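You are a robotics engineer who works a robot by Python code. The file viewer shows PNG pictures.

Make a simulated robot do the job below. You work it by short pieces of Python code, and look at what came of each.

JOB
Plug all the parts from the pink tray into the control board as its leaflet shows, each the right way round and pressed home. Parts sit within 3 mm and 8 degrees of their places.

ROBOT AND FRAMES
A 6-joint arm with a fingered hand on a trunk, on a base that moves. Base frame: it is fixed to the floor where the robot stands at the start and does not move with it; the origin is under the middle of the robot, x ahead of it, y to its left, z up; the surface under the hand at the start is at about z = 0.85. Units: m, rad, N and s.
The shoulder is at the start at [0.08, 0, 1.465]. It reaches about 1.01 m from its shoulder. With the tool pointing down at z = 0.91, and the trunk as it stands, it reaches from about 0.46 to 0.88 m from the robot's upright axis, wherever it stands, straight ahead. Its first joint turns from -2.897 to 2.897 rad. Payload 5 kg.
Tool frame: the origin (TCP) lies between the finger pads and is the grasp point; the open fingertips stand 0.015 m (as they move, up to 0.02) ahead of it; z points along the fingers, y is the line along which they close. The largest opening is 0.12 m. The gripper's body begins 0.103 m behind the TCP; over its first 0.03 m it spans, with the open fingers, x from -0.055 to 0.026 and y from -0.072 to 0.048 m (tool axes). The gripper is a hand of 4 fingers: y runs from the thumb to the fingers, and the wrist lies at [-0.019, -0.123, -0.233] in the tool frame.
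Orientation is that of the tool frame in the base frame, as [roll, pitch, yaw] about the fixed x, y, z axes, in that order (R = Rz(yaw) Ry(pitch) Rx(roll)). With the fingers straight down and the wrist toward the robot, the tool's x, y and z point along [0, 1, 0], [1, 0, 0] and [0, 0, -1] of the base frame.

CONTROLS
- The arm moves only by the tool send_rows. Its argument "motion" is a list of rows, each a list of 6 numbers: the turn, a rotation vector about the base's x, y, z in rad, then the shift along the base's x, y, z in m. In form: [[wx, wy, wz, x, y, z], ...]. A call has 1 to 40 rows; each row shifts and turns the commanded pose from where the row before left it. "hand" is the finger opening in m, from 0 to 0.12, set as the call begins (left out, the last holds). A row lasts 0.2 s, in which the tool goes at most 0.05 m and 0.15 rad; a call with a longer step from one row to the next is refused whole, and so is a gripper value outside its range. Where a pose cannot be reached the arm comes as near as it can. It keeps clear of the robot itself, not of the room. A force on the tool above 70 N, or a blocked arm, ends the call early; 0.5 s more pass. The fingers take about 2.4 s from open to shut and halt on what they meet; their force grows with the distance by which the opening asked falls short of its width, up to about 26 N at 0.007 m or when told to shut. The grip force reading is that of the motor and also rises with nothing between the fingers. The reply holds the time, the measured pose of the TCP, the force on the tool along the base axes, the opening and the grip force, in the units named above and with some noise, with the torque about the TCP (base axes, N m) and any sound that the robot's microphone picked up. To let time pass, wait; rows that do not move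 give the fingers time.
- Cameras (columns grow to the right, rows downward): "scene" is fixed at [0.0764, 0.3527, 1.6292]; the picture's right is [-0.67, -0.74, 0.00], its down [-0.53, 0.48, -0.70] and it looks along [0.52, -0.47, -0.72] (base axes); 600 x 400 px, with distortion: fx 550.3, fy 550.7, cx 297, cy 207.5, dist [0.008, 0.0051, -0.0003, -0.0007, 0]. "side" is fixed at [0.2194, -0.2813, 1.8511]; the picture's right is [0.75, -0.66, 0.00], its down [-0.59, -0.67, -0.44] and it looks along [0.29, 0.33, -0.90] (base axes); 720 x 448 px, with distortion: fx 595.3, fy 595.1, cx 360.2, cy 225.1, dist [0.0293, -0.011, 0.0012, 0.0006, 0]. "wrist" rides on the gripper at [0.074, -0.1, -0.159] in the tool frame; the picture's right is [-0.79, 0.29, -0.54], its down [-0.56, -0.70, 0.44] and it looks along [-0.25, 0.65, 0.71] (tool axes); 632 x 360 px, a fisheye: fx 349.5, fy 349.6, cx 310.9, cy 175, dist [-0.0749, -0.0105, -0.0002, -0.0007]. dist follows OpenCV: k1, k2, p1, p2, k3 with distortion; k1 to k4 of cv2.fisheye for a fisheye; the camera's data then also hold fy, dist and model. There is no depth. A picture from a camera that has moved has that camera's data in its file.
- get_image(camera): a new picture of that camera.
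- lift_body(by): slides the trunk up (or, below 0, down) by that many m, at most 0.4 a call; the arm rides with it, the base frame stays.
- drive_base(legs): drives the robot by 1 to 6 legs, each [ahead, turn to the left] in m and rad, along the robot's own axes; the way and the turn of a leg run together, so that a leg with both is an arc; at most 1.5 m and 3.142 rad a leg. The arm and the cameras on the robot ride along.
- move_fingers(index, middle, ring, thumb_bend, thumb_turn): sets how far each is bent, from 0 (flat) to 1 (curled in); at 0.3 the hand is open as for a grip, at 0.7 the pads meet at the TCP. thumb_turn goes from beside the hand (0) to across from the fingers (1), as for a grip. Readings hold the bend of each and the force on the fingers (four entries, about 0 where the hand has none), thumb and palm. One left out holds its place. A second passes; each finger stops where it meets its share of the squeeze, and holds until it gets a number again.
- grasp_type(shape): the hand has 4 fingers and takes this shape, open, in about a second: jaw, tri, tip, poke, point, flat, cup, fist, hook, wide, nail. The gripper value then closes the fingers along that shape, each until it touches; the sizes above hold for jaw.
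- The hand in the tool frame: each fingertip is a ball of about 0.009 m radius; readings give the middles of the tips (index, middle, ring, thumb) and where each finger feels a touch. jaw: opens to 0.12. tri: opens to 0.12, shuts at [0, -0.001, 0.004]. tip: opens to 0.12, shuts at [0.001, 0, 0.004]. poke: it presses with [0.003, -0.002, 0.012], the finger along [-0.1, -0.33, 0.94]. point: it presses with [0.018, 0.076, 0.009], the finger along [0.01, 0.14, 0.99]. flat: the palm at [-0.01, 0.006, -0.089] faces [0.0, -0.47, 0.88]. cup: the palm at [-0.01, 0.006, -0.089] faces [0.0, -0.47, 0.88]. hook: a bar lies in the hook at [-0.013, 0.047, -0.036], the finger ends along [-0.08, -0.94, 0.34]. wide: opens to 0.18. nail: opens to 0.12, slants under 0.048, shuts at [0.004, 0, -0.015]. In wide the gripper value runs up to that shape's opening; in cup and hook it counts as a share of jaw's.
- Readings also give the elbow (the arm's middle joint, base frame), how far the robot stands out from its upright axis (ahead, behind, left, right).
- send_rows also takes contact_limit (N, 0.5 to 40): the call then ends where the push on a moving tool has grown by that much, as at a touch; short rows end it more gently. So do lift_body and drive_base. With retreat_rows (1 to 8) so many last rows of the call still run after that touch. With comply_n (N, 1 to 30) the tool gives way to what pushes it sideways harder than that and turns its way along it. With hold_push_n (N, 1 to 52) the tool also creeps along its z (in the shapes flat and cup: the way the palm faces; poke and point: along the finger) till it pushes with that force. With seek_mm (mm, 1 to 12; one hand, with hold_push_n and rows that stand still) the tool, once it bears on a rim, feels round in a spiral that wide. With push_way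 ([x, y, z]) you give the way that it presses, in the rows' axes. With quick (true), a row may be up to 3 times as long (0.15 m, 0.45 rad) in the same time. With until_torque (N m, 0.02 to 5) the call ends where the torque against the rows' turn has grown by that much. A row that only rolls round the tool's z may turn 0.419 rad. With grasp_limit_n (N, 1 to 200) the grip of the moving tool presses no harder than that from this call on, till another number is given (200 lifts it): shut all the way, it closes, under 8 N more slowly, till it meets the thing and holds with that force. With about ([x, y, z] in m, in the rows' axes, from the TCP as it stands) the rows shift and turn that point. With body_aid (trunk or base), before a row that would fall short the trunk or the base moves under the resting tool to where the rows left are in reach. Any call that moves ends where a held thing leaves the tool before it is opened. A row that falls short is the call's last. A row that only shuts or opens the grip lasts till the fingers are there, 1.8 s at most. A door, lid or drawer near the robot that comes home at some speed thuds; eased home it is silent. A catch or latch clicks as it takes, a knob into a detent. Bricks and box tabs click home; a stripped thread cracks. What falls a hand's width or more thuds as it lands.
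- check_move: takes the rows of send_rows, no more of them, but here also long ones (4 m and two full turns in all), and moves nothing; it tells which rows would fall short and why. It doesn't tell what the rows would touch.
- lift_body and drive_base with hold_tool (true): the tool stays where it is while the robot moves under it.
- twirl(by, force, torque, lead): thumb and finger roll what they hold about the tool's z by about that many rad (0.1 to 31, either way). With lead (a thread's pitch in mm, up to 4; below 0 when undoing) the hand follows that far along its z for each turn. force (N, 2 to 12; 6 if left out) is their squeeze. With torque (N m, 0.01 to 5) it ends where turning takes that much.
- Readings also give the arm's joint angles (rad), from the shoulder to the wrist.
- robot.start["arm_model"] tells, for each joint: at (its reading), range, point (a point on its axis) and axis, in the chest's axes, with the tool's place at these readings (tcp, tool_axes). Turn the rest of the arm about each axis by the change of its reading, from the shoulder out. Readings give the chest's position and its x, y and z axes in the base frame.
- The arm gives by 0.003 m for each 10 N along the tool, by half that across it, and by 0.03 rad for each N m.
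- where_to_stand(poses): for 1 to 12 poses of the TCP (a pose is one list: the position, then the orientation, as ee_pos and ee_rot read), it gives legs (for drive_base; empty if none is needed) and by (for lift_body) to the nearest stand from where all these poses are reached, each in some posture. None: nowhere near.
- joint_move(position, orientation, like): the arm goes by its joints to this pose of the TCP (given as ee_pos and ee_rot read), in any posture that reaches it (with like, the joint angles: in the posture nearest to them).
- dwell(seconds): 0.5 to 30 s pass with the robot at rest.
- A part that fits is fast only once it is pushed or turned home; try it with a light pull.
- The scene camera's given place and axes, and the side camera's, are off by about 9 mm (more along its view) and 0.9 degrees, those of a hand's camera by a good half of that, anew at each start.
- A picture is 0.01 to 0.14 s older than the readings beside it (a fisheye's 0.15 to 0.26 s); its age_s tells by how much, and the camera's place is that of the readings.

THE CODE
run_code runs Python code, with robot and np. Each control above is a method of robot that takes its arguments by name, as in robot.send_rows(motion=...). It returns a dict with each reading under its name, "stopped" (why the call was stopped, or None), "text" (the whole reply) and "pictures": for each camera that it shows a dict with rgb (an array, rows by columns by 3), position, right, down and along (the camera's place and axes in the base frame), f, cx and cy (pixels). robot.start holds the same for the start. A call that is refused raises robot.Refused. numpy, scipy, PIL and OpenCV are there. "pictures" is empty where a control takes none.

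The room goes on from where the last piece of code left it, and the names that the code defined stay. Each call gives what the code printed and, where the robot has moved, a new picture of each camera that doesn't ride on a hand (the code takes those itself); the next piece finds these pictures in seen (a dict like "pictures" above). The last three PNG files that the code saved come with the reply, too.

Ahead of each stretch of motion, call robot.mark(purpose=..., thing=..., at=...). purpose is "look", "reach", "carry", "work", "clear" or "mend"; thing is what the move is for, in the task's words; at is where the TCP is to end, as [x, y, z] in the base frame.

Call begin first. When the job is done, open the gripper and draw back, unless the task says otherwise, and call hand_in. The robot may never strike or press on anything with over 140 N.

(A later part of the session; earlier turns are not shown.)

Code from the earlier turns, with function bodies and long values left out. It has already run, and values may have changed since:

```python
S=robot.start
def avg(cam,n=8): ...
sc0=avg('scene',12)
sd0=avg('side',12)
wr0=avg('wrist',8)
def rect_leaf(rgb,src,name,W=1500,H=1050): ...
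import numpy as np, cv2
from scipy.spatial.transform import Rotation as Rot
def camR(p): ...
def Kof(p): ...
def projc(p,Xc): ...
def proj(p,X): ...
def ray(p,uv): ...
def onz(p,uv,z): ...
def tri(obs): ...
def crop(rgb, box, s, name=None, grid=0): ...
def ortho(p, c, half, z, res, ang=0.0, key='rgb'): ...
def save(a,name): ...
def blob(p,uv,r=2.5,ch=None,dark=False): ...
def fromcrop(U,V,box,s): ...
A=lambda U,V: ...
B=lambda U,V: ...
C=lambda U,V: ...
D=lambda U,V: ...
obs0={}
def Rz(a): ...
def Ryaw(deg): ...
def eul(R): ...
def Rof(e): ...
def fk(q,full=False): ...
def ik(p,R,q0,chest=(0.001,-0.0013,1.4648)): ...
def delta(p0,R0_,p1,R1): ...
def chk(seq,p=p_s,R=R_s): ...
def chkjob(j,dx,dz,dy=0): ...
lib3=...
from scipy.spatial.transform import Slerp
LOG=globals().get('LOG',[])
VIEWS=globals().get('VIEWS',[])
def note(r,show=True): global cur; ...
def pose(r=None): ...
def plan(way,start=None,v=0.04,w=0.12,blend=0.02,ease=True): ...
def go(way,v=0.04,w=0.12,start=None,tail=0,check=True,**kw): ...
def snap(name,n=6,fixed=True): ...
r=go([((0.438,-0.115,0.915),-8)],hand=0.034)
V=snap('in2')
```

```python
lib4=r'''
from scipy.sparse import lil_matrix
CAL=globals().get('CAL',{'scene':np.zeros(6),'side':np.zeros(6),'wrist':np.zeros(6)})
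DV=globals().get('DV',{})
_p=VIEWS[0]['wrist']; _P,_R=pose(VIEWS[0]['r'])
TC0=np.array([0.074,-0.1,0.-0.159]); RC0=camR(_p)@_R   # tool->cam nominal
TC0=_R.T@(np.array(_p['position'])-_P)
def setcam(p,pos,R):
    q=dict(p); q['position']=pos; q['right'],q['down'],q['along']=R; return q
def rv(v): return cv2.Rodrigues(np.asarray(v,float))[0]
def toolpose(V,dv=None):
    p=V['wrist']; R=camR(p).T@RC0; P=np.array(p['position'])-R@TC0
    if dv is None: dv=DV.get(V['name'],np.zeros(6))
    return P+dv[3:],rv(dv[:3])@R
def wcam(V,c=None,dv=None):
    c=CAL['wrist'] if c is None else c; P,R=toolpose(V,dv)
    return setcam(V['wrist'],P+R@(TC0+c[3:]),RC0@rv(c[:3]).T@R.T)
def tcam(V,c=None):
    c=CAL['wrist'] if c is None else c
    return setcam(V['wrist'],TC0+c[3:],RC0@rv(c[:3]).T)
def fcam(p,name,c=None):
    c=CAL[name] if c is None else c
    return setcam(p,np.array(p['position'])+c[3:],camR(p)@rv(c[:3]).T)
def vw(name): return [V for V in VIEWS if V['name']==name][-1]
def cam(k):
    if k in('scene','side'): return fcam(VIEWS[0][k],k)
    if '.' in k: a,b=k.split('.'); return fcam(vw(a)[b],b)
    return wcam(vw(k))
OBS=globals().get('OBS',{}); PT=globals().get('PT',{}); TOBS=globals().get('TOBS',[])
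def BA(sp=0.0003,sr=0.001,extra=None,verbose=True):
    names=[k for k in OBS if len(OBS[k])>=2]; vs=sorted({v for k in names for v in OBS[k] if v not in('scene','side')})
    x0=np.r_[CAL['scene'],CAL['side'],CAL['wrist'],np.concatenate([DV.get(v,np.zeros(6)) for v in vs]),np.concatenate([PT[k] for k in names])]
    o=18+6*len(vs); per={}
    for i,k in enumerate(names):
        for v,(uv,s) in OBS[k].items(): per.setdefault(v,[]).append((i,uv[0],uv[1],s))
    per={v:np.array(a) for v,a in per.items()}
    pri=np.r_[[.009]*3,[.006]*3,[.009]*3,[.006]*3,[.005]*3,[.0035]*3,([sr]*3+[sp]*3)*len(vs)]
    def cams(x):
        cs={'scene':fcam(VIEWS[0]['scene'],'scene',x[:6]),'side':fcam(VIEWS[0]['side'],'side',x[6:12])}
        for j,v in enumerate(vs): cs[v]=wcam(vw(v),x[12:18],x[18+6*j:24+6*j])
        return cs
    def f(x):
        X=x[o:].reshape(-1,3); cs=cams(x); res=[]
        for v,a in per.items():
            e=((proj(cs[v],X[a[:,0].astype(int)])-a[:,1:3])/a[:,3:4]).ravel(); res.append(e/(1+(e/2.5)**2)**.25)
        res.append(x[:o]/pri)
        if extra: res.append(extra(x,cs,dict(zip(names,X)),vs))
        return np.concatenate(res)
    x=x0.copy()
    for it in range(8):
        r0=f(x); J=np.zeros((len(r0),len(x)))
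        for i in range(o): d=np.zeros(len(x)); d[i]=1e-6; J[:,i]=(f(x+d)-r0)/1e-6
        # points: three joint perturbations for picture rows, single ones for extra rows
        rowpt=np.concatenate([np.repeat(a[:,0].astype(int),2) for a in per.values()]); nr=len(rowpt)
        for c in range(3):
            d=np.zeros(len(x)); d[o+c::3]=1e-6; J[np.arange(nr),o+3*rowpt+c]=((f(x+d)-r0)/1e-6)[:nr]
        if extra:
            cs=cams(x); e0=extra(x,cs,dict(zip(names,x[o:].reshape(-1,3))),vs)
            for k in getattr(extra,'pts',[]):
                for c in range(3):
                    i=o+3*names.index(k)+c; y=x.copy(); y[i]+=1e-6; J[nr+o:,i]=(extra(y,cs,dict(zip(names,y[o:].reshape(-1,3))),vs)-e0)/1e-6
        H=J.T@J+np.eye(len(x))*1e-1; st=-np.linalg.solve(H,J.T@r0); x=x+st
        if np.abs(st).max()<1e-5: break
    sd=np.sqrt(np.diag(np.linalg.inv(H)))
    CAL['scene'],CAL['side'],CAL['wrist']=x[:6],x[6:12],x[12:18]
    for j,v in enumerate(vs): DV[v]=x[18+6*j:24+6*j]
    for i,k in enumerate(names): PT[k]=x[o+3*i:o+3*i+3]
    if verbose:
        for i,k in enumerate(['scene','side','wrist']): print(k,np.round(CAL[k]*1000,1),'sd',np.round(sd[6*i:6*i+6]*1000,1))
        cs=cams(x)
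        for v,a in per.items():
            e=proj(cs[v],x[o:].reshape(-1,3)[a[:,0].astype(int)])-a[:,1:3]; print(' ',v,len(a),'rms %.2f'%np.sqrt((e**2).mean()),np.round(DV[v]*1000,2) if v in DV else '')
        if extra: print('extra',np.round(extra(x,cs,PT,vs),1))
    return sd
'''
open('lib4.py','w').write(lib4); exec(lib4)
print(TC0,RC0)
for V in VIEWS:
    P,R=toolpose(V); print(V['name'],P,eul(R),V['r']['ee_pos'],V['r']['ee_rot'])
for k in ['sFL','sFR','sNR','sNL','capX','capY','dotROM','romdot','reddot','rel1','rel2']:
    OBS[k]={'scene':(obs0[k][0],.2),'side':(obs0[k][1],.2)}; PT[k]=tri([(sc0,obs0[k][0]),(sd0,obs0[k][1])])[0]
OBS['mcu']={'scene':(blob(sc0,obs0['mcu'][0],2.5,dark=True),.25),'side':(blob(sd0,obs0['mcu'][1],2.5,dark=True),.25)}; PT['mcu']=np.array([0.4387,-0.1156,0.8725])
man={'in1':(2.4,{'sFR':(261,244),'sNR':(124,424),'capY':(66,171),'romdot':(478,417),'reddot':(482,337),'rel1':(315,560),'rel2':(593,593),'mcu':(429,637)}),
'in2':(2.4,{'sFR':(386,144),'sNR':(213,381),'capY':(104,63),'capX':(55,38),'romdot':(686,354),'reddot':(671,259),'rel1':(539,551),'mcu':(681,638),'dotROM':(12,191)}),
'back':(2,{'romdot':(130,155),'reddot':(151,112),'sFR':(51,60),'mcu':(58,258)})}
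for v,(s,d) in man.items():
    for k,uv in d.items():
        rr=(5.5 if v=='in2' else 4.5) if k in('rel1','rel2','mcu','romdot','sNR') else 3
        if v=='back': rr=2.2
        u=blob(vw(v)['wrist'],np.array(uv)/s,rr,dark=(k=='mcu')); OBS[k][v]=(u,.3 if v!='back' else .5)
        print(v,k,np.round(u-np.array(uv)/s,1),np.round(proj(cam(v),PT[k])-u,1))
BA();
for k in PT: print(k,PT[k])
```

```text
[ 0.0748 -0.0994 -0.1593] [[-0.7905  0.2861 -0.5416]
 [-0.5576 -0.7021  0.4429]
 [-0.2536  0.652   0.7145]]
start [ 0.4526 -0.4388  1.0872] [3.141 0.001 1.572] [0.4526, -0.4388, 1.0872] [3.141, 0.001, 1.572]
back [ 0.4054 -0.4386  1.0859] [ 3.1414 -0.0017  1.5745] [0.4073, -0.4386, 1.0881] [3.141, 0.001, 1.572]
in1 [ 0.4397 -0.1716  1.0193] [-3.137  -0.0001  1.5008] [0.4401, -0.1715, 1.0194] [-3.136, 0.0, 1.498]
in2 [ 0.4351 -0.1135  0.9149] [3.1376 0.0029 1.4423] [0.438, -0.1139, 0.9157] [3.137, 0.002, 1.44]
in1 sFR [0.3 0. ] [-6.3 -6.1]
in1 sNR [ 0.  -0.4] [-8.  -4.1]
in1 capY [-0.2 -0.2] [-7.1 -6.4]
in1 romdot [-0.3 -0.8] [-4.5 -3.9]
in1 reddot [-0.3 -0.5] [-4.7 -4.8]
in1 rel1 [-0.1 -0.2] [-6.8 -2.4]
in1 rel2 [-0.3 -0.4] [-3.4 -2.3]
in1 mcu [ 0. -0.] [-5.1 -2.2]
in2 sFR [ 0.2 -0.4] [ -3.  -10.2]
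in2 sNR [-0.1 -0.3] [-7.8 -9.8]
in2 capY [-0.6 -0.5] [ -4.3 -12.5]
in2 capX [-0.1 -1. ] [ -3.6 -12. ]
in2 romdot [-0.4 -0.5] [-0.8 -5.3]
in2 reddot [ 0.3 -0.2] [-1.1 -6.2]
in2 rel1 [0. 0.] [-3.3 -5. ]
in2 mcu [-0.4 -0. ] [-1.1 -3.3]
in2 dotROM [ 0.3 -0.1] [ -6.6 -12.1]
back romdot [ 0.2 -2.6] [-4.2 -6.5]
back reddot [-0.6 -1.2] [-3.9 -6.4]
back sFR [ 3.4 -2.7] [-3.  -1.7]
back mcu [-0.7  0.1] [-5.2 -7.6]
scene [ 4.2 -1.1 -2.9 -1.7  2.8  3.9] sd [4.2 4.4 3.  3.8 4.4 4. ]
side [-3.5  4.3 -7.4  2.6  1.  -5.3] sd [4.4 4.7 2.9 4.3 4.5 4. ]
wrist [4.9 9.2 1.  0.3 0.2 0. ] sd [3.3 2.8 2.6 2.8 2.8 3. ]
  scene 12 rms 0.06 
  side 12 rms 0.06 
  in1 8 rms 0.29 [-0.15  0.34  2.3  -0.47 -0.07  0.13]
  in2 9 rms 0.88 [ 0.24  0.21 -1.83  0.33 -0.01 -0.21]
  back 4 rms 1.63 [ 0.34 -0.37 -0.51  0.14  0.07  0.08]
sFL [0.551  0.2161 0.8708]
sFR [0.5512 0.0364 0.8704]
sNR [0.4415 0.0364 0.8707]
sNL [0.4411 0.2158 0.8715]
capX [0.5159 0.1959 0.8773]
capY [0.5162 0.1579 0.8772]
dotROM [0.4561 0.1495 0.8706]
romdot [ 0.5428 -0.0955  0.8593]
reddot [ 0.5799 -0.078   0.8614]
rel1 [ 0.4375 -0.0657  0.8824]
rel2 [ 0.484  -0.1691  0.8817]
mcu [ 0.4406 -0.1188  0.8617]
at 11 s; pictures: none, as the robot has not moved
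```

```python
for i in range(3):
    r=note(robot.dwell(seconds=0.7)); print(r['chest position'],r['joint angles'],r['fingertips'][0],r['fingertips'][3])
    p=robot.get_image(camera='wrist')['pictures']['wrist']; P,R=toolpose({'name':'x','wrist':p}); print('   cam->',P,eul(R),p['age_s'])
V=snap('in2b')
print(np.abs(V['wrist']['f32']-vw('in2')['wrist']['f32']).mean())
for k in OBS:
    if 'in2' in OBS[k]:
        u0=OBS[k]['in2'][0]; rr=5.5 if k in('rel1','rel2','mcu','romdot','sNR') else 3
        print(k,blob(V['wrist'],u0,rr,dark=(k=='mcu'))-u0)
```

```text
t 12.2 stop None pos [0.4379, -0.1139, 0.9154] rot [3.136, 0.001, 1.431] F [-0.4, 0.0, -0.4] M [0.0, 0.0, 0.0] open 0.0332 grip 0.0 ff [0.0, 0.0, 0.0, 0.1, 0.0, 0.1]
[-0.0449, -0.0011, 1.4648] [0.393, -0.164, 0.0, 2.119, 0.155, -1.321, -0.241] [0.0016, 0.027, 0.0048] [-0.0003, -0.0281, 0.0041]
   cam-> [ 0.4362 -0.114   0.915 ] [3.1368 0.0015 1.4343] 0.207
t 12.9 stop None pos [0.4379, -0.1139, 0.9154] rot [3.136, 0.001, 1.431] F [0.3, 0.5, -0.5] M [0.01, -0.04, -0.03] open 0.0332 grip 0.0 ff [0.0, 0.1, 0.1, 0.1, 0.0, 0.0]
[-0.0449, -0.001, 1.4648] [0.393, -0.164, 0.0, 2.119, 0.155, -1.321, -0.243] [0.0016, 0.027, 0.0048] [-0.0003, -0.0281, 0.0041]
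   cam-> [ 0.4363 -0.114   0.9151] [3.1367 0.0016 1.4345] 0.205
t 13.6 stop None pos [0.4379, -0.1139, 0.9155] rot [3.136, 0.001, 1.431] F [0.4, -0.4, 0.7] M [0.01, 0.03, -0.01] open 0.0332 grip 0.1 ff [0.1, 0.0, 0.0, 0.0, 0.0, 0.0]
[-0.0449, -0.001, 1.4648] [0.393, -0.164, 0.0, 2.119, 0.155, -1.321, -0.243] [0.0016, 0.027, 0.0048] [-0.0003, -0.0281, 0.0041]
   cam-> [ 0.4363 -0.1141  0.9151] [3.1367 0.0016 1.4345] 0.203
4.8119855
sFR [-2.2935  0.4664]
sNR [-1.7261  1.7856]
capX [-2.213   1.3691]
capY [-2.5763  1.4821]
Traceback (most recent call last):
  File "code13", line 10, in <module>
    print(k,blob(V['wrist'],u0,rr,dark=(k=='mcu'))-u0)
            ~~~~^^^^^^^^^^^^^^^^^^^^^^^^^^^^^^^^^^
IndexError: boolean index did not match indexed array along axis 1; size of axis is 0 but size of corresponding boolean axis is 11
at 14 s; pictures: scene, side
```

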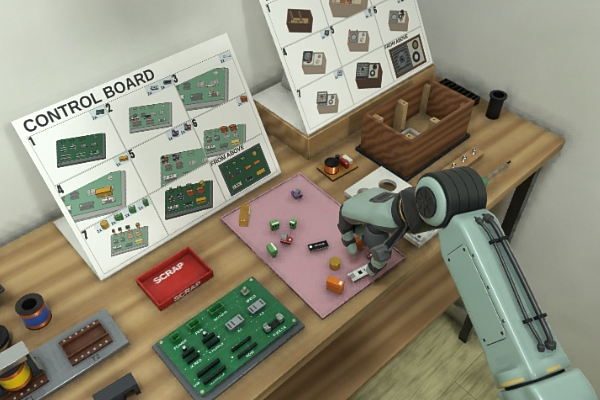

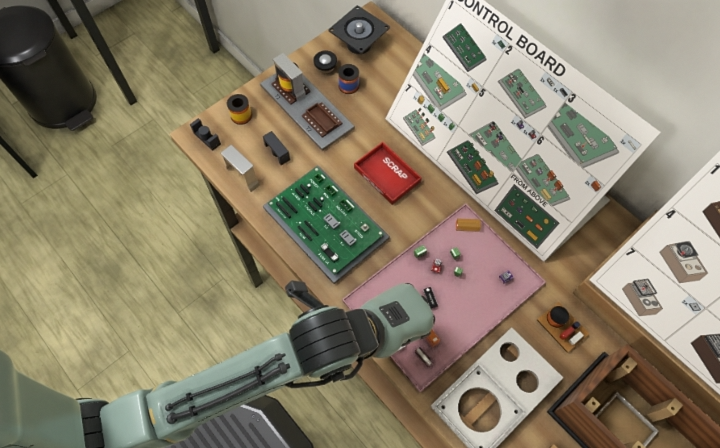

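```python
def circle3(p,c,r,n=60):
    o=np.asarray(p['position']); d=c-o; L=np.linalg.norm(d); d/=L; u=np.cross(d,[0.3,0.1,1]); u/=np.linalg.norm(u); v=np.cross(d,u)
    t=np.linspace(0,2*np.pi,n); rr=r*L/np.sqrt(L*L-r*r); return c+rr*(np.outer(np.cos(t),u)+np.outer(np.sin(t),v))
def overlay(p,box,s,curves=(),pts=(),name=None,gain=1.0,col=(255,0,0)):
    o=crop(np.clip(p['f32']*gain,0,255),box,s); o=np.ascontiguousarray(o)
    for c in curves:
        uv=(proj(p,c)-box[:2])*s; cv2.polylines(o,[np.round(uv*8).astype(np.int32)],False,col,1,cv2.LINE_AA,3)
    for c in pts:
        uv=(proj(p,np.array(c))-box[:2])*s; cv2.circle(o,tuple(np.round(uv*8).astype(int)),16,(0,255,255),-1,cv2.LINE_AA,3)
    if name: save(o,name)
    return o
for k in list(OBS):
    OBS[k].pop('back',None)
    if 'in2' in OBS[k]:
        u0=OBS[k].pop('in2')[0]; rr=5.5 if k in('rel1','rel2','mcu','romdot','sNR') else 3
        if k!='dotROM': OBS[k]['in2b']=(blob(V['wrist'],u0,rr,dark=(k=='mcu')),.3)
BA()
tc=tcam(V); ft=np.array(V['r']['fingertips'])
overlay(tc,(240,150,400,330),6,[circle3(tc,ft[i],0.009) for i in (0,3)],[ft[0],ft[3]],'a.png',1.3)
ims=[]
for n,box in [('start',(440,40,560,135)),('back',(460,45,580,140)),('in1',(340,140,460,235)),('in2b',(315,200,435,295))]:
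    W=vw(n); P,R=pose(W['r']); f=np.array(W['r']['fingertips'])@R.T+P; c=cam(n+'.scene')
    ims.append(overlay(c,box,6,[circle3(c,f[i],0.009) for i in (0,3)],gain=1.2))
save(np.vstack([np.hstack(ims[:2]),np.hstack(ims[2:])]),'b.png')
```

```text
scene [-2.9  1.3  1.3 -0.9  4.   3.6] sd [4.3 4.4 3.9 3.9 4.4 4. ]
side [-6.4  0.3 -3.2  1.6  2.4 -9.5] sd [4.4 4.6 3.7 4.3 4.4 4.1]
wrist [ 4.3  5.2 -3.1 -0.7  0.4 -1.9] sd [3.3 3.1 3.7 2.8 2.8 3. ]
  scene 12 rms 0.07 
  side 12 rms 0.06 
  in1 8 rms 0.27 [-0.33 -0.26  2.23 -0.12  0.04  0.12]
  in2b 8 rms 0.20 [ 0.62  0.38 -2.09  0.12 -0.05 -0.11]
at 14 s; pictures: a.png, b.png
```

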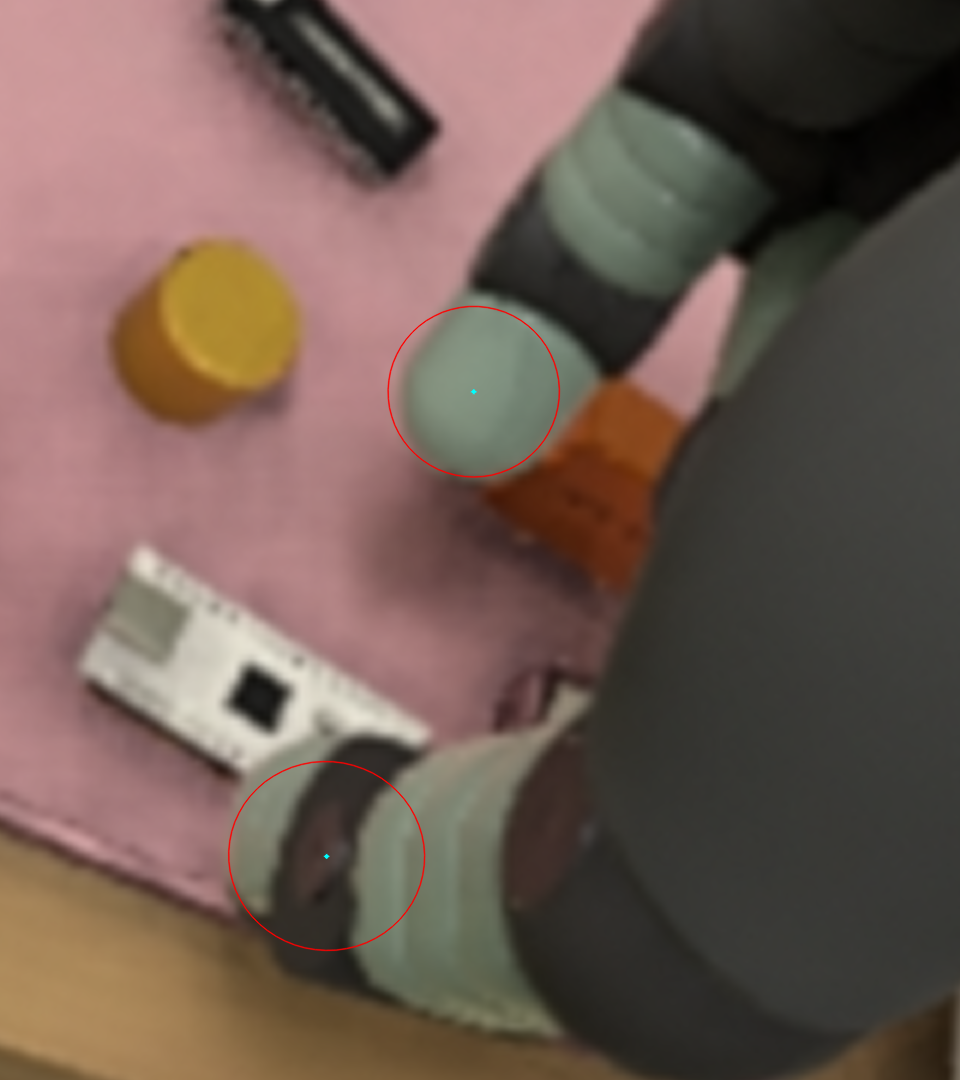

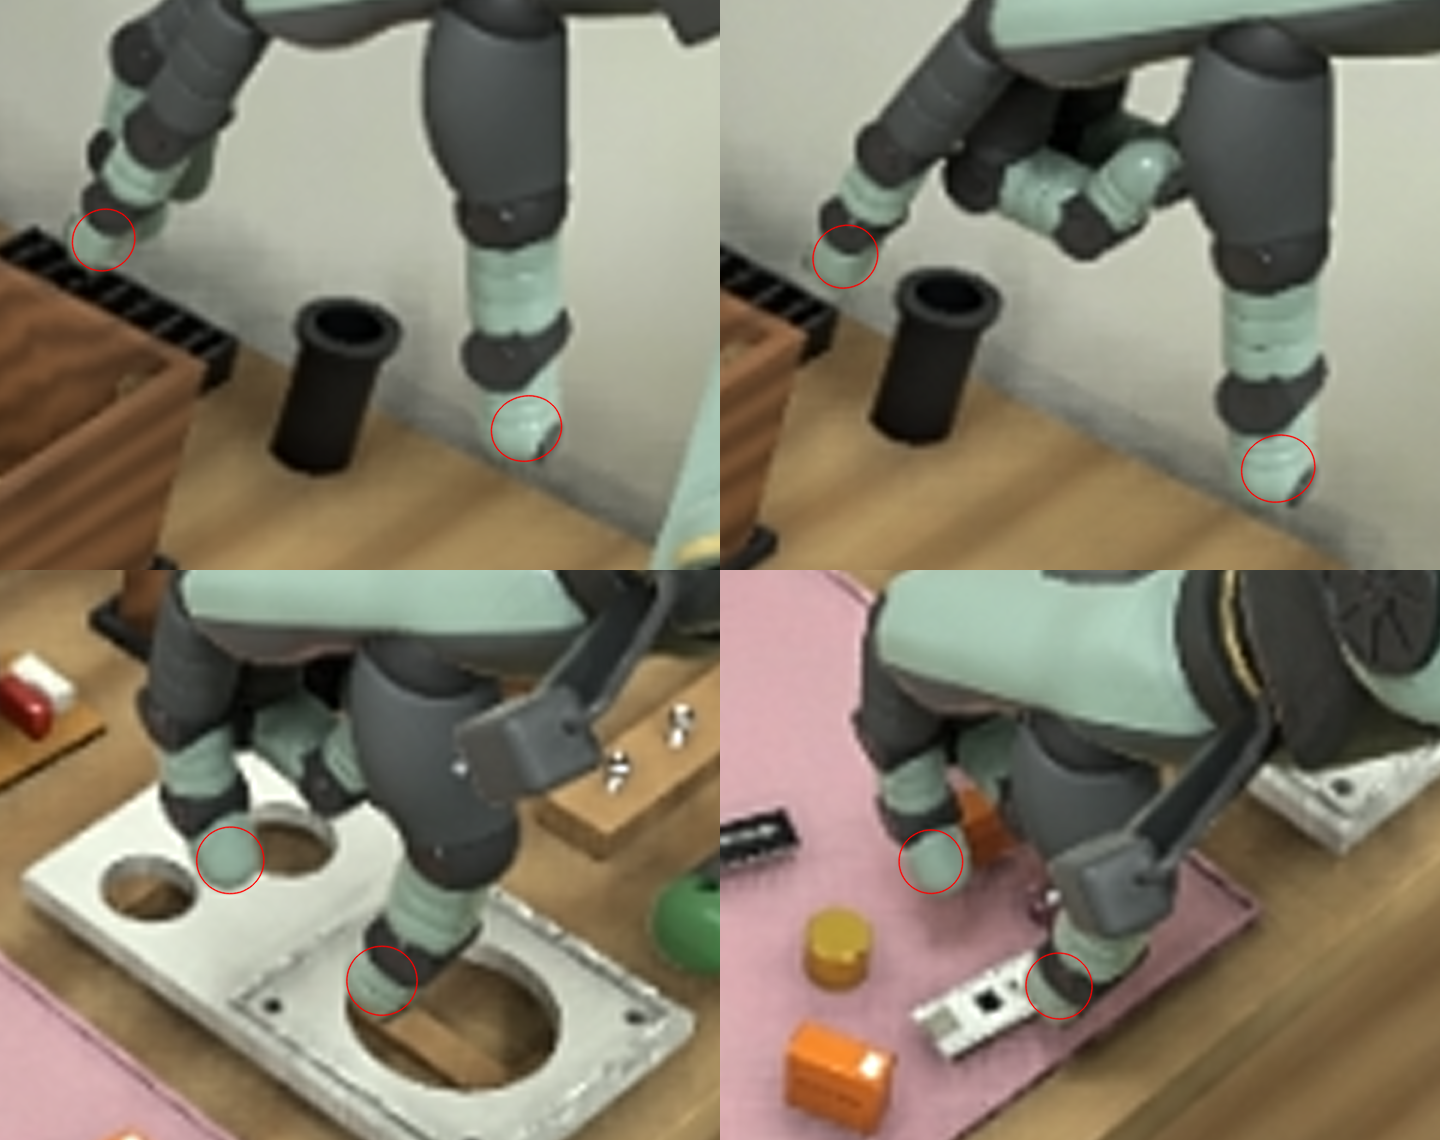

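```python
ims=[]
for n in ['in1','in2b']:
    W=vw(n); tc=tcam(W); h=W['r']['opening']/2+0.009; ft=np.array([[0.0003,h,0.0045],[0,-h,0.0045]])
    ims.append(overlay(tc,(262,180,352,330),8,[circle3(tc,ft[0],0.009),circle3(tc,ft[1],0.01)],ft,None,1.4))
save(np.hstack(ims),'a.png')
ims=[]
for n in ['in1','in2b']:
    c=cam(n); ims.append(ortho(c,(0.45,-0.115),(0.045,0.075),0.8605,0.00012,key='f32')*1.2)
save(np.vstack(ims),'b.png')
for k in PT: print(k,PT[k])
```

```text
sFL [0.5503 0.2139 0.8709]
sFR [0.551  0.0346 0.8721]
sNR [0.4417 0.0339 0.8724]
sNL [0.4409 0.213  0.8713]
capX [0.5155 0.1936 0.8774]
capY [0.5156 0.1557 0.8778]
dotROM [0.456  0.1469 0.871 ]
romdot [ 0.5426 -0.0968  0.863 ]
reddot [ 0.5795 -0.0792  0.865 ]
rel1 [ 0.4379 -0.0677  0.8855]
rel2 [ 0.4841 -0.1702  0.886 ]
mcu [ 0.4409 -0.1203  0.8658]
at 14 s; pictures: a.png, b.png
```

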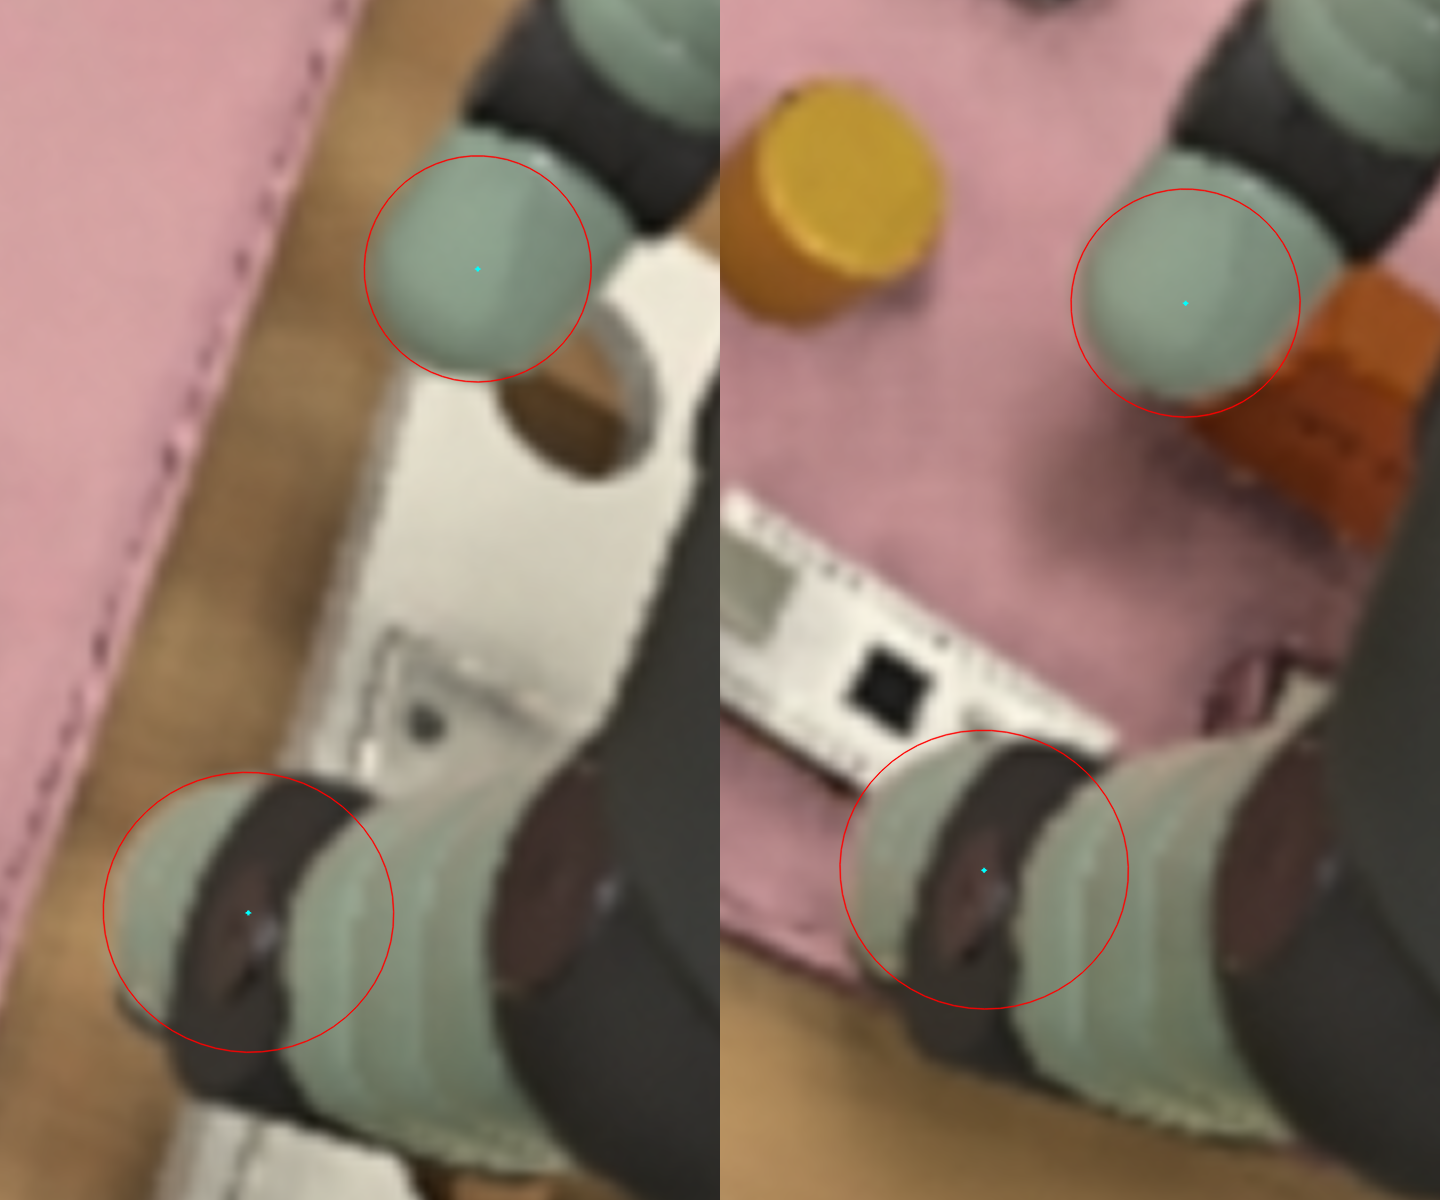

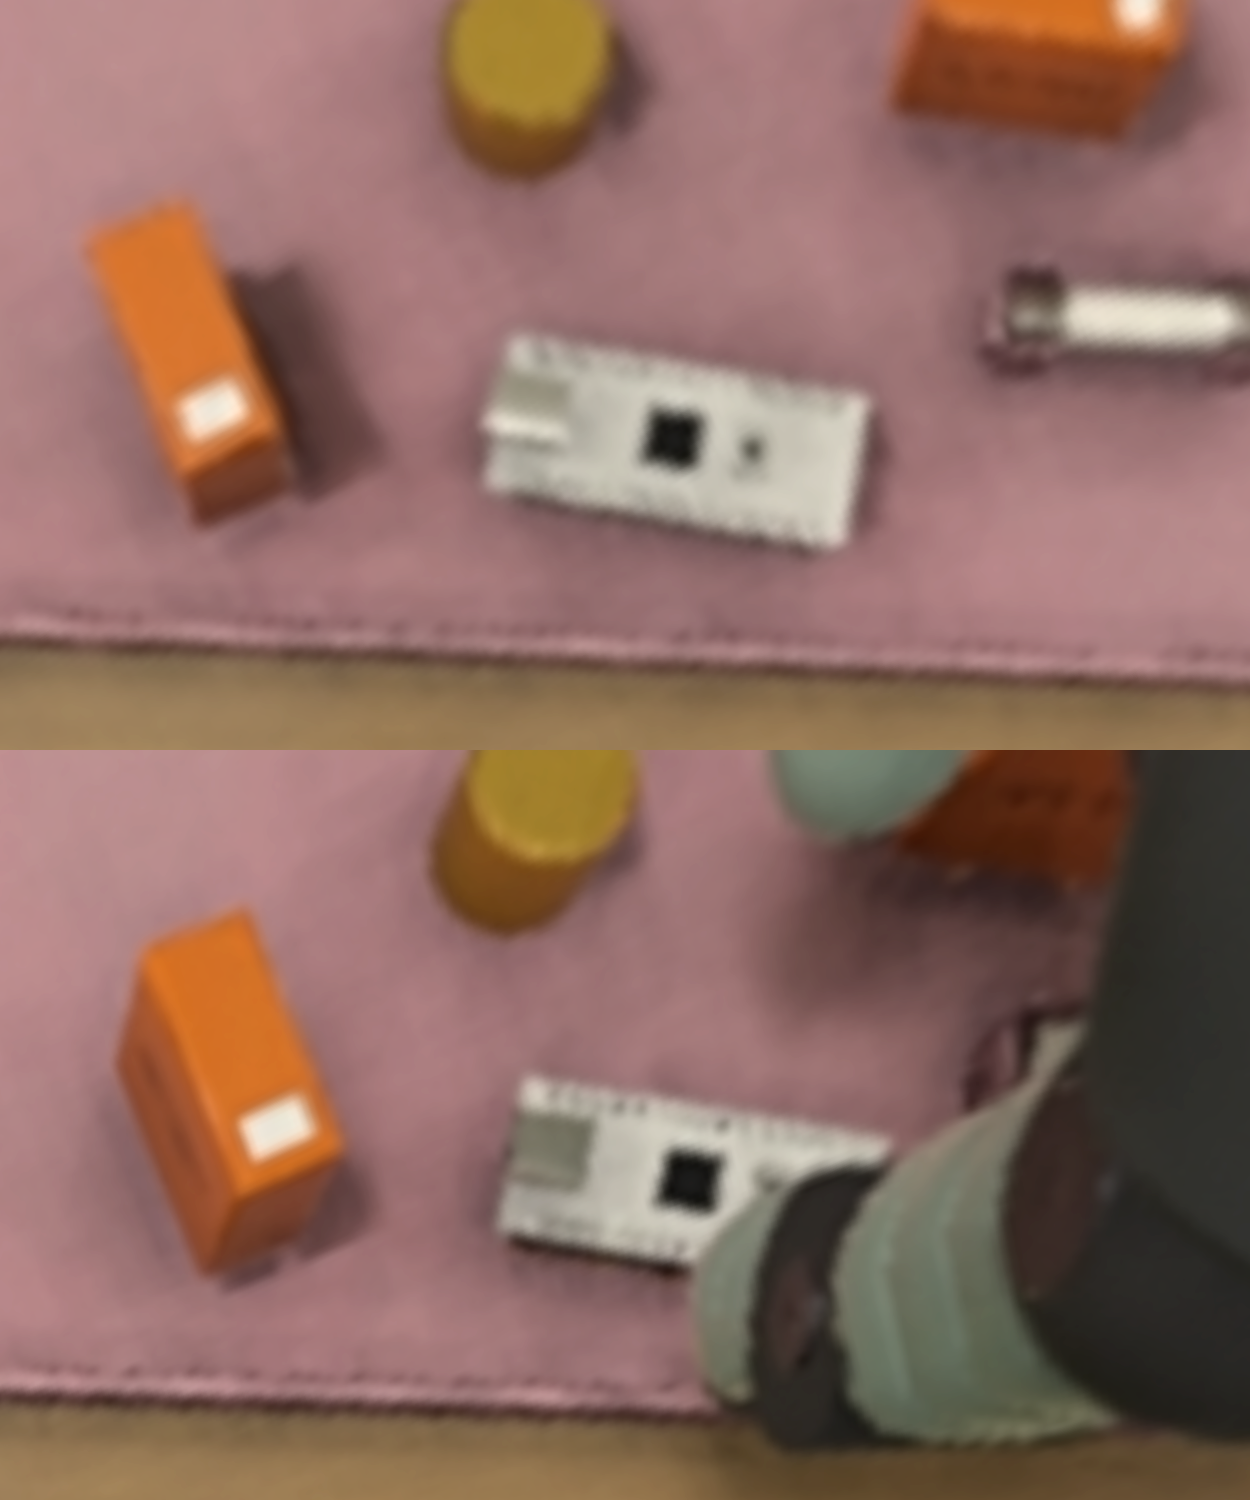

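```python
def addobs(k,v,uv,s): OBS.setdefault(k,{})[v]=(np.array(uv,float),s)
def initpt(k): PT[k]=tri([(cam(v),o[0]) for v,o in OBS[k].items()])[0]
def mosaic(items,r=12,s=8,cols=8,name='a.png'):
    # items: (view,uv,label): zoomed patches centred on uv
    T=[]
    for v,uv,l in items:
        p=cam(v); o=np.ascontiguousarray(crop(p['f32']*1.15,(uv[0]-r,uv[1]-r,uv[0]+r,uv[1]+r),s)); o=cv2.resize(o,(2*r*s,2*r*s)); c=r*s
        for a,b in [((c-14,c),(c-5,c)),((c+5,c),(c+14,c)),((c,c-14),(c,c-5)),((c,c+5),(c,c+14))]: cv2.line(o,a,b,(0,255,255),1)
        cv2.putText(o,l+' '+v,(3,12),0,0.42,(255,255,0),1); T.append(o)
    while len(T)%cols: T.append(T[0]*0)
    save(np.vstack([np.hstack(T[i:i+cols]) for i in range(0,len(T),cols)]),name)
# start view blobs
for k in ['romdot','reddot','rel2','mcu']:
    u=proj(cam('start'),PT[k]); u2=blob(wr0,u,2.5,dark=(k=='mcu')); print(k,u2-u); addobs(k,'start',u2,.4)
for k in ['tFL','tFR','tNR','tNL']:
    addobs(k,'scene',obs0[k][0],.6); addobs(k,'side',obs0[k][1],.6); initpt(k)
for k,v,uv in [('tFL','in1',np.array((503,138))/2.4),('tFR','in1',np.array((775,322))/2.4),('tNR','in1',np.array((603,795))/2.4),('tNL','in1',np.array((183,541))/2.4),('tFL','in2b',np.array((638,44))/2.4+(-1.5,0)),('tNL','in2b',np.array((308,545))/2.4+(-1,2)),('tFL','start',np.array((185,37))/2),('tFR','start',np.array((338,150))/2),('tNR','start',np.array((80,433))/2)]:
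    addobs(k,v,uv,.9)
# holes of the speaker plate
for k,d in {'h1':{'scene':C(1196,335),'start':np.array((202,352))/2,'in1':np.array((756,650))/2.4,'side':None},'h2':{'scene':C(1385,194),'start':np.array((305,431))/2},'h3':{'start':np.array((128,459))/2,'in1':np.array((713,813))/2.4,'in2b':np.array((1000,797))/2.4+(1,1)},'h4':{'start':np.array((238,546))/2,'in2b':np.array((1116,823))/2.4+(1,0)}}.items():
    for v,uv in d.items():
        if uv is not None: addobs(k,v,blob(cam(v),uv,2.5,dark=True),.35)
    initpt(k)
    for v in ('scene','side'):
        if v not in OBS[k]:
            u=proj(cam(v),PT[k]); u2=blob(cam(v),u,2.2,dark=True); print(k,v,u2-u); addobs(k,v,u2,.3)
TIPS=[('in1',1,np.array((487,259))/8+(262,180)),('in2b',1,np.array((477,289))/8+(262,180)),('in1',-1,np.array((256,917))/8+(262,180)),('in2b',-1,np.array((272,873))/8+(262,180))]
LEVEL=[(['sFL','sFR','sNR','sNL'],.0002),(['tFL','tFR','tNR','tNL'],.0008),(['h1','h2','h3','h4'],.0006),(['rel1','rel2'],.0003),(['capX','capY'],.0003)]
ZFIX={}
def extra(x,cs,P,vs):
    e=[]
    for n,sg,uv in TIPS:
        W=vw(n); e+=list((proj(tcam(W,x[12:18]),np.array([0,sg*(W['r']['opening']/2+.009),.0045]))-uv)/1.5)
    for g,s in LEVEL:
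        z=np.array([P[k][2] for k in g]); e+=list((z-z.mean())/s)
    for k,(z,s) in ZFIX.items(): e.append((P[k][2]-z)/s)
    return np.array(e)
extra.pts=[k for g,s in LEVEL for k in g]
BA(sp=.0005,sr=.002,extra=extra)
for k in PT: print(k,PT[k],{v:np.round(proj(cam(v),PT[k])-o[0],1).tolist() for v,o in OBS[k].items() if np.abs(proj(cam(v),PT[k])-o[0]).max()>.6})
```

```text
romdot [1.1141 1.4075]
reddot [0.8879 1.3912]
rel2 [1.6866 1.999 ]
mcu [1.4788 2.229 ]
h1 side [-1.7185 -0.7717]
h2 side [-2.4644 -0.9402]
h3 scene [-0.4618 -0.3588]
h3 side [-1.4781 -1.4243]
h4 scene [-0.4664  0.24  ]
Traceback (most recent call last):
  File "code16", line 27, in <module>
    u=proj(cam(v),PT[k]); u2=blob(cam(v),u,2.2,dark=True); print(k,v,u2-u); addobs(k,v,u2,.3)
                             ~~~~^^^^^^^^^^^^^^^^^^^^^^^^
IndexError: boolean index did not match indexed array along axis 0; size of axis is 2 but size of corresponding boolean axis is 9
at 14 s; pictures: none, as the robot has not moved
```

```python
TIPS=[('in1',1,np.array((487,259))/8+(262,180)),('in2b',1,np.array((477,289))/8+(262,180)),('in1',-1,np.array((256,917))/8+(262,180)),('in2b',-1,np.array((272,873))/8+(262,180))]
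LEVEL=[(['sFL','sFR','sNR','sNL'],.0002),(['tFL','tFR','tNR','tNL'],.0008),(['h1','h2','h3','h4'],.0006),(['rel1','rel2'],.0003),(['capX','capY'],.0003)]
ZFIX={}
def extra(x,cs,P,vs):
    e=[]
    for n,sg,uv in TIPS:
        W=vw(n); e+=list((proj(tcam(W,x[12:18]),np.array([0,sg*(W['r']['opening']/2+.009),.0045]))-uv)/1.5)
    for g,s in LEVEL:
        z=np.array([P[k][2] for k in g]); e+=list((z-z.mean())/s)
    for k,(z,s) in ZFIX.items(): e.append((P[k][2]-z)/s)
    return np.array(e)
extra.pts=[k for g,s in LEVEL for k in g]
BA(sp=.0005,sr=.002,extra=extra)
def report(th=.6):
    for k in PT: print(k,PT[k],{v:np.round(proj(cam(v),PT[k])-o[0],1).tolist() for v,o in OBS[k].items() if np.abs(proj(cam(v),PT[k])-o[0]).max()>th})
report()
z=PT['mcu'][2]-0.0008
ims=[ortho(cam(n),PT['mcu'][:2],(0.02,0.035),z,0.0001,key='f32')*1.1 for n in ['in1','in2b','side','scene']]
save(np.vstack([np.hstack(ims[:2]),np.hstack(ims[2:])]),'a.png')
```

```text
scene [-0.1 -1.2  1.  -2.7  3.3  3.2] sd [2.9 3.2 2.7 2.9 3.  3.3]
side [-6.4  1.6 -2.1  2.9 -0.5 -5.1] sd [3.3 3.8 2.5 3.7 3.4 2.8]
wrist [ 2.2  8.4 -3.5 -2.   0.9  0.8] sd [2.7 2.2 2.4 1.  1.2 1.9]
  scene 20 rms 0.20 
  side 19 rms 0.11 
  in1 14 rms 0.29 [-1.52 -1.66  4.64 -0.14 -0.49  0.53]
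  in2b 12 rms 0.37 [ 1.66  1.71 -3.06  0.28  0.21 -0.55]
  start 11 rms 0.25 [ 1.46  0.17 -0.84 -0.13  0.27  0.04]
extra [ 0.2  0.3  0.   0.7 -0.  -0.4 -0.  -0.4 -0.1 -0.   0.   0.  -0.2  0.1  0.2 -0.1 -0.1  0.2 -0.2  0.1 -0.   0.  -0.1  0.1]
sFL [0.552  0.2147 0.8686] {}
sFR [0.5531 0.0345 0.8686] {}
sNR [0.4433 0.0339 0.8686] {}
sNL [0.4421 0.2139 0.8686] {}
capX [0.5172 0.1942 0.8748] {}
capY [0.5173 0.1562 0.8748] {}
dotROM [0.4574 0.1474 0.868 ] {}
romdot [ 0.5451 -0.0977  0.8585] {}
reddot [ 0.5822 -0.0799  0.8609] {}
rel1 [ 0.4396 -0.0684  0.881 ] {}
rel2 [ 0.4865 -0.1718  0.881 ] {}
mcu [ 0.4428 -0.1216  0.8606] {}
tFL [ 0.7211 -0.0221  0.8505] {'in1': [0.1, -0.6], 'in2b': [-1.6, 0.3], 'start': [0.1, -0.9]}
tFR [ 0.7143 -0.2236  0.8507] {'scene': [-0.1, 0.9], 'in1': [0.9, 0.2]}
tNR [ 0.417  -0.215   0.8508] {}
tNL [ 0.4225 -0.0117  0.8506] {'in1': [-0.6, 0.3], 'in2b': [0.6, -0.2]}
h1 [ 0.5039 -0.2557  0.8699] {}
h2 [ 0.5045 -0.3367  0.8702] {}
h3 [ 0.4229 -0.2564  0.8699] {}
h4 [ 0.4234 -0.3376  0.8701] {}
at 14 s; pictures: a.png
```

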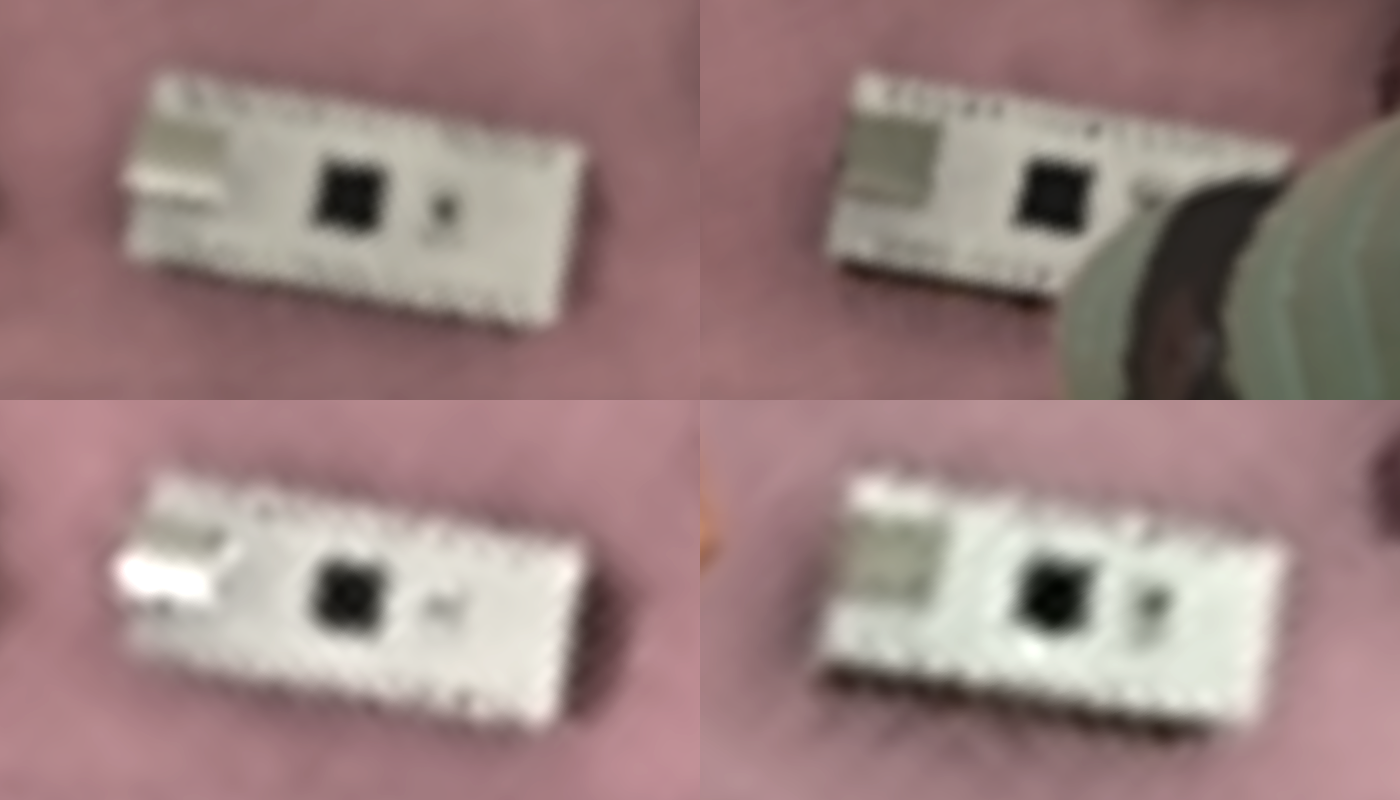

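```python
def truepose(V): return toolpose(V)
st=truepose(vw('in2b')); print(st[0],eul(st[1]))
c=PT['mcu']
r=go([((c[0],c[1],0.888),-9.5),((c[0],c[1],0.872),-9.5)],v=0.02,start=st,hand=0.028,tail=1)
r=note(robot.send_rows(motion=[[0,0,0,0,0,-0.002]]*5+[[0]*6]*3,contact_limit=2.5)); print(r['text'])
V=snap('mcu_pre'); print(toolpose(V)[0],eul(toolpose(V)[1]))
tc=tcam(V); h=r['opening']/2+.009
overlay(tc,(230,170,400,320),7,[circle3(tc,np.array([0,h,.0045]),0.009),circle3(tc,np.array([0,-h,.0045]),0.009)],[[0,0,.0045]],'a.png',1.3);
```

```text
[ 0.4365 -0.1139  0.9145] [3.1386 0.0002 1.4314]
t 14.6 stop None pos [0.4442, -0.1202, 0.8732] rot [-3.141, 0.001, 1.409] F [0.5, -0.4, 0.3] M [0.01, 0.01, -0.01] open 0.0264 grip 0.1 ff [0.0, 0.0, 0.1, 0.1, 0.0, 0.0]
t 15.9 stop stopped in row 4: the force on the tool changed by as much as was asked; the commanded pose now lies on the row's line, as far along as the tool got pos [0.4448, -0.1195, 0.8697] rot [3.14, 0.001, 1.409] F [-0.5, 0.4, 0.4] M [-0.01, 0.06, -0.06] open 0.0276 grip 0.1 ff [0.1, 0.0, 0.0, 0.1, 1.1, 0.0]
clock: 15.9
ee_pos: [0.4448, -0.1195, 0.8697]
ee_rot: [3.14, 0.001, 1.409]
contact_force: [-0.5, 0.4, 0.4]
moment: [-0.01, 0.06, -0.06]
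opening: 0.0276
grip_force: 0.1
shape: tip
bend: [0.6, 0.93, 0.95, 0.61, 1.0]
finger forces: [0.1, 0.0, 0.0, 0.1, 1.1, 0.0]
fingertips: [[0.0006, 0.023, 0.0048], [-0.0109, -0.0031, -0.0549], [-0.0328, -0.008, -0.065], [0.0002, -0.0247, 0.0026]]
touch: [-, -, -, [-0.0006, -0.0246, 0.0133]]
joint angles: [0.396, -0.166, 0.0, 1.984, 0.15, -1.189, -0.244]
elbow: [0.0058, 0.0098, 1.059]
joints allow a turn about the tool's z of: [1.745, -1.745]
trunk travel left (down, up): [-0.744, 0.096]
robot x, y, heading: [-0.0457, -0.001, -0.002]
stands out: [0.547, 0.296, 0.338, 0.338]
chest position: [-0.0451, -0.001, 1.4647]
chest axes: [[1.0, 0.0001, 0.0001], [-0.0001, 1.0, 0.0], [-0.0001, 0.0, 1.0]]
stopped in row 4: the force on the tool changed by as much as was asked; the commanded pose now lies on the row's line, as far along as the tool got
[ 0.442  -0.1203  0.869 ] [3.1415 0.0015 1.4107]
at 16 s; pictures: scene, side, a.png
```

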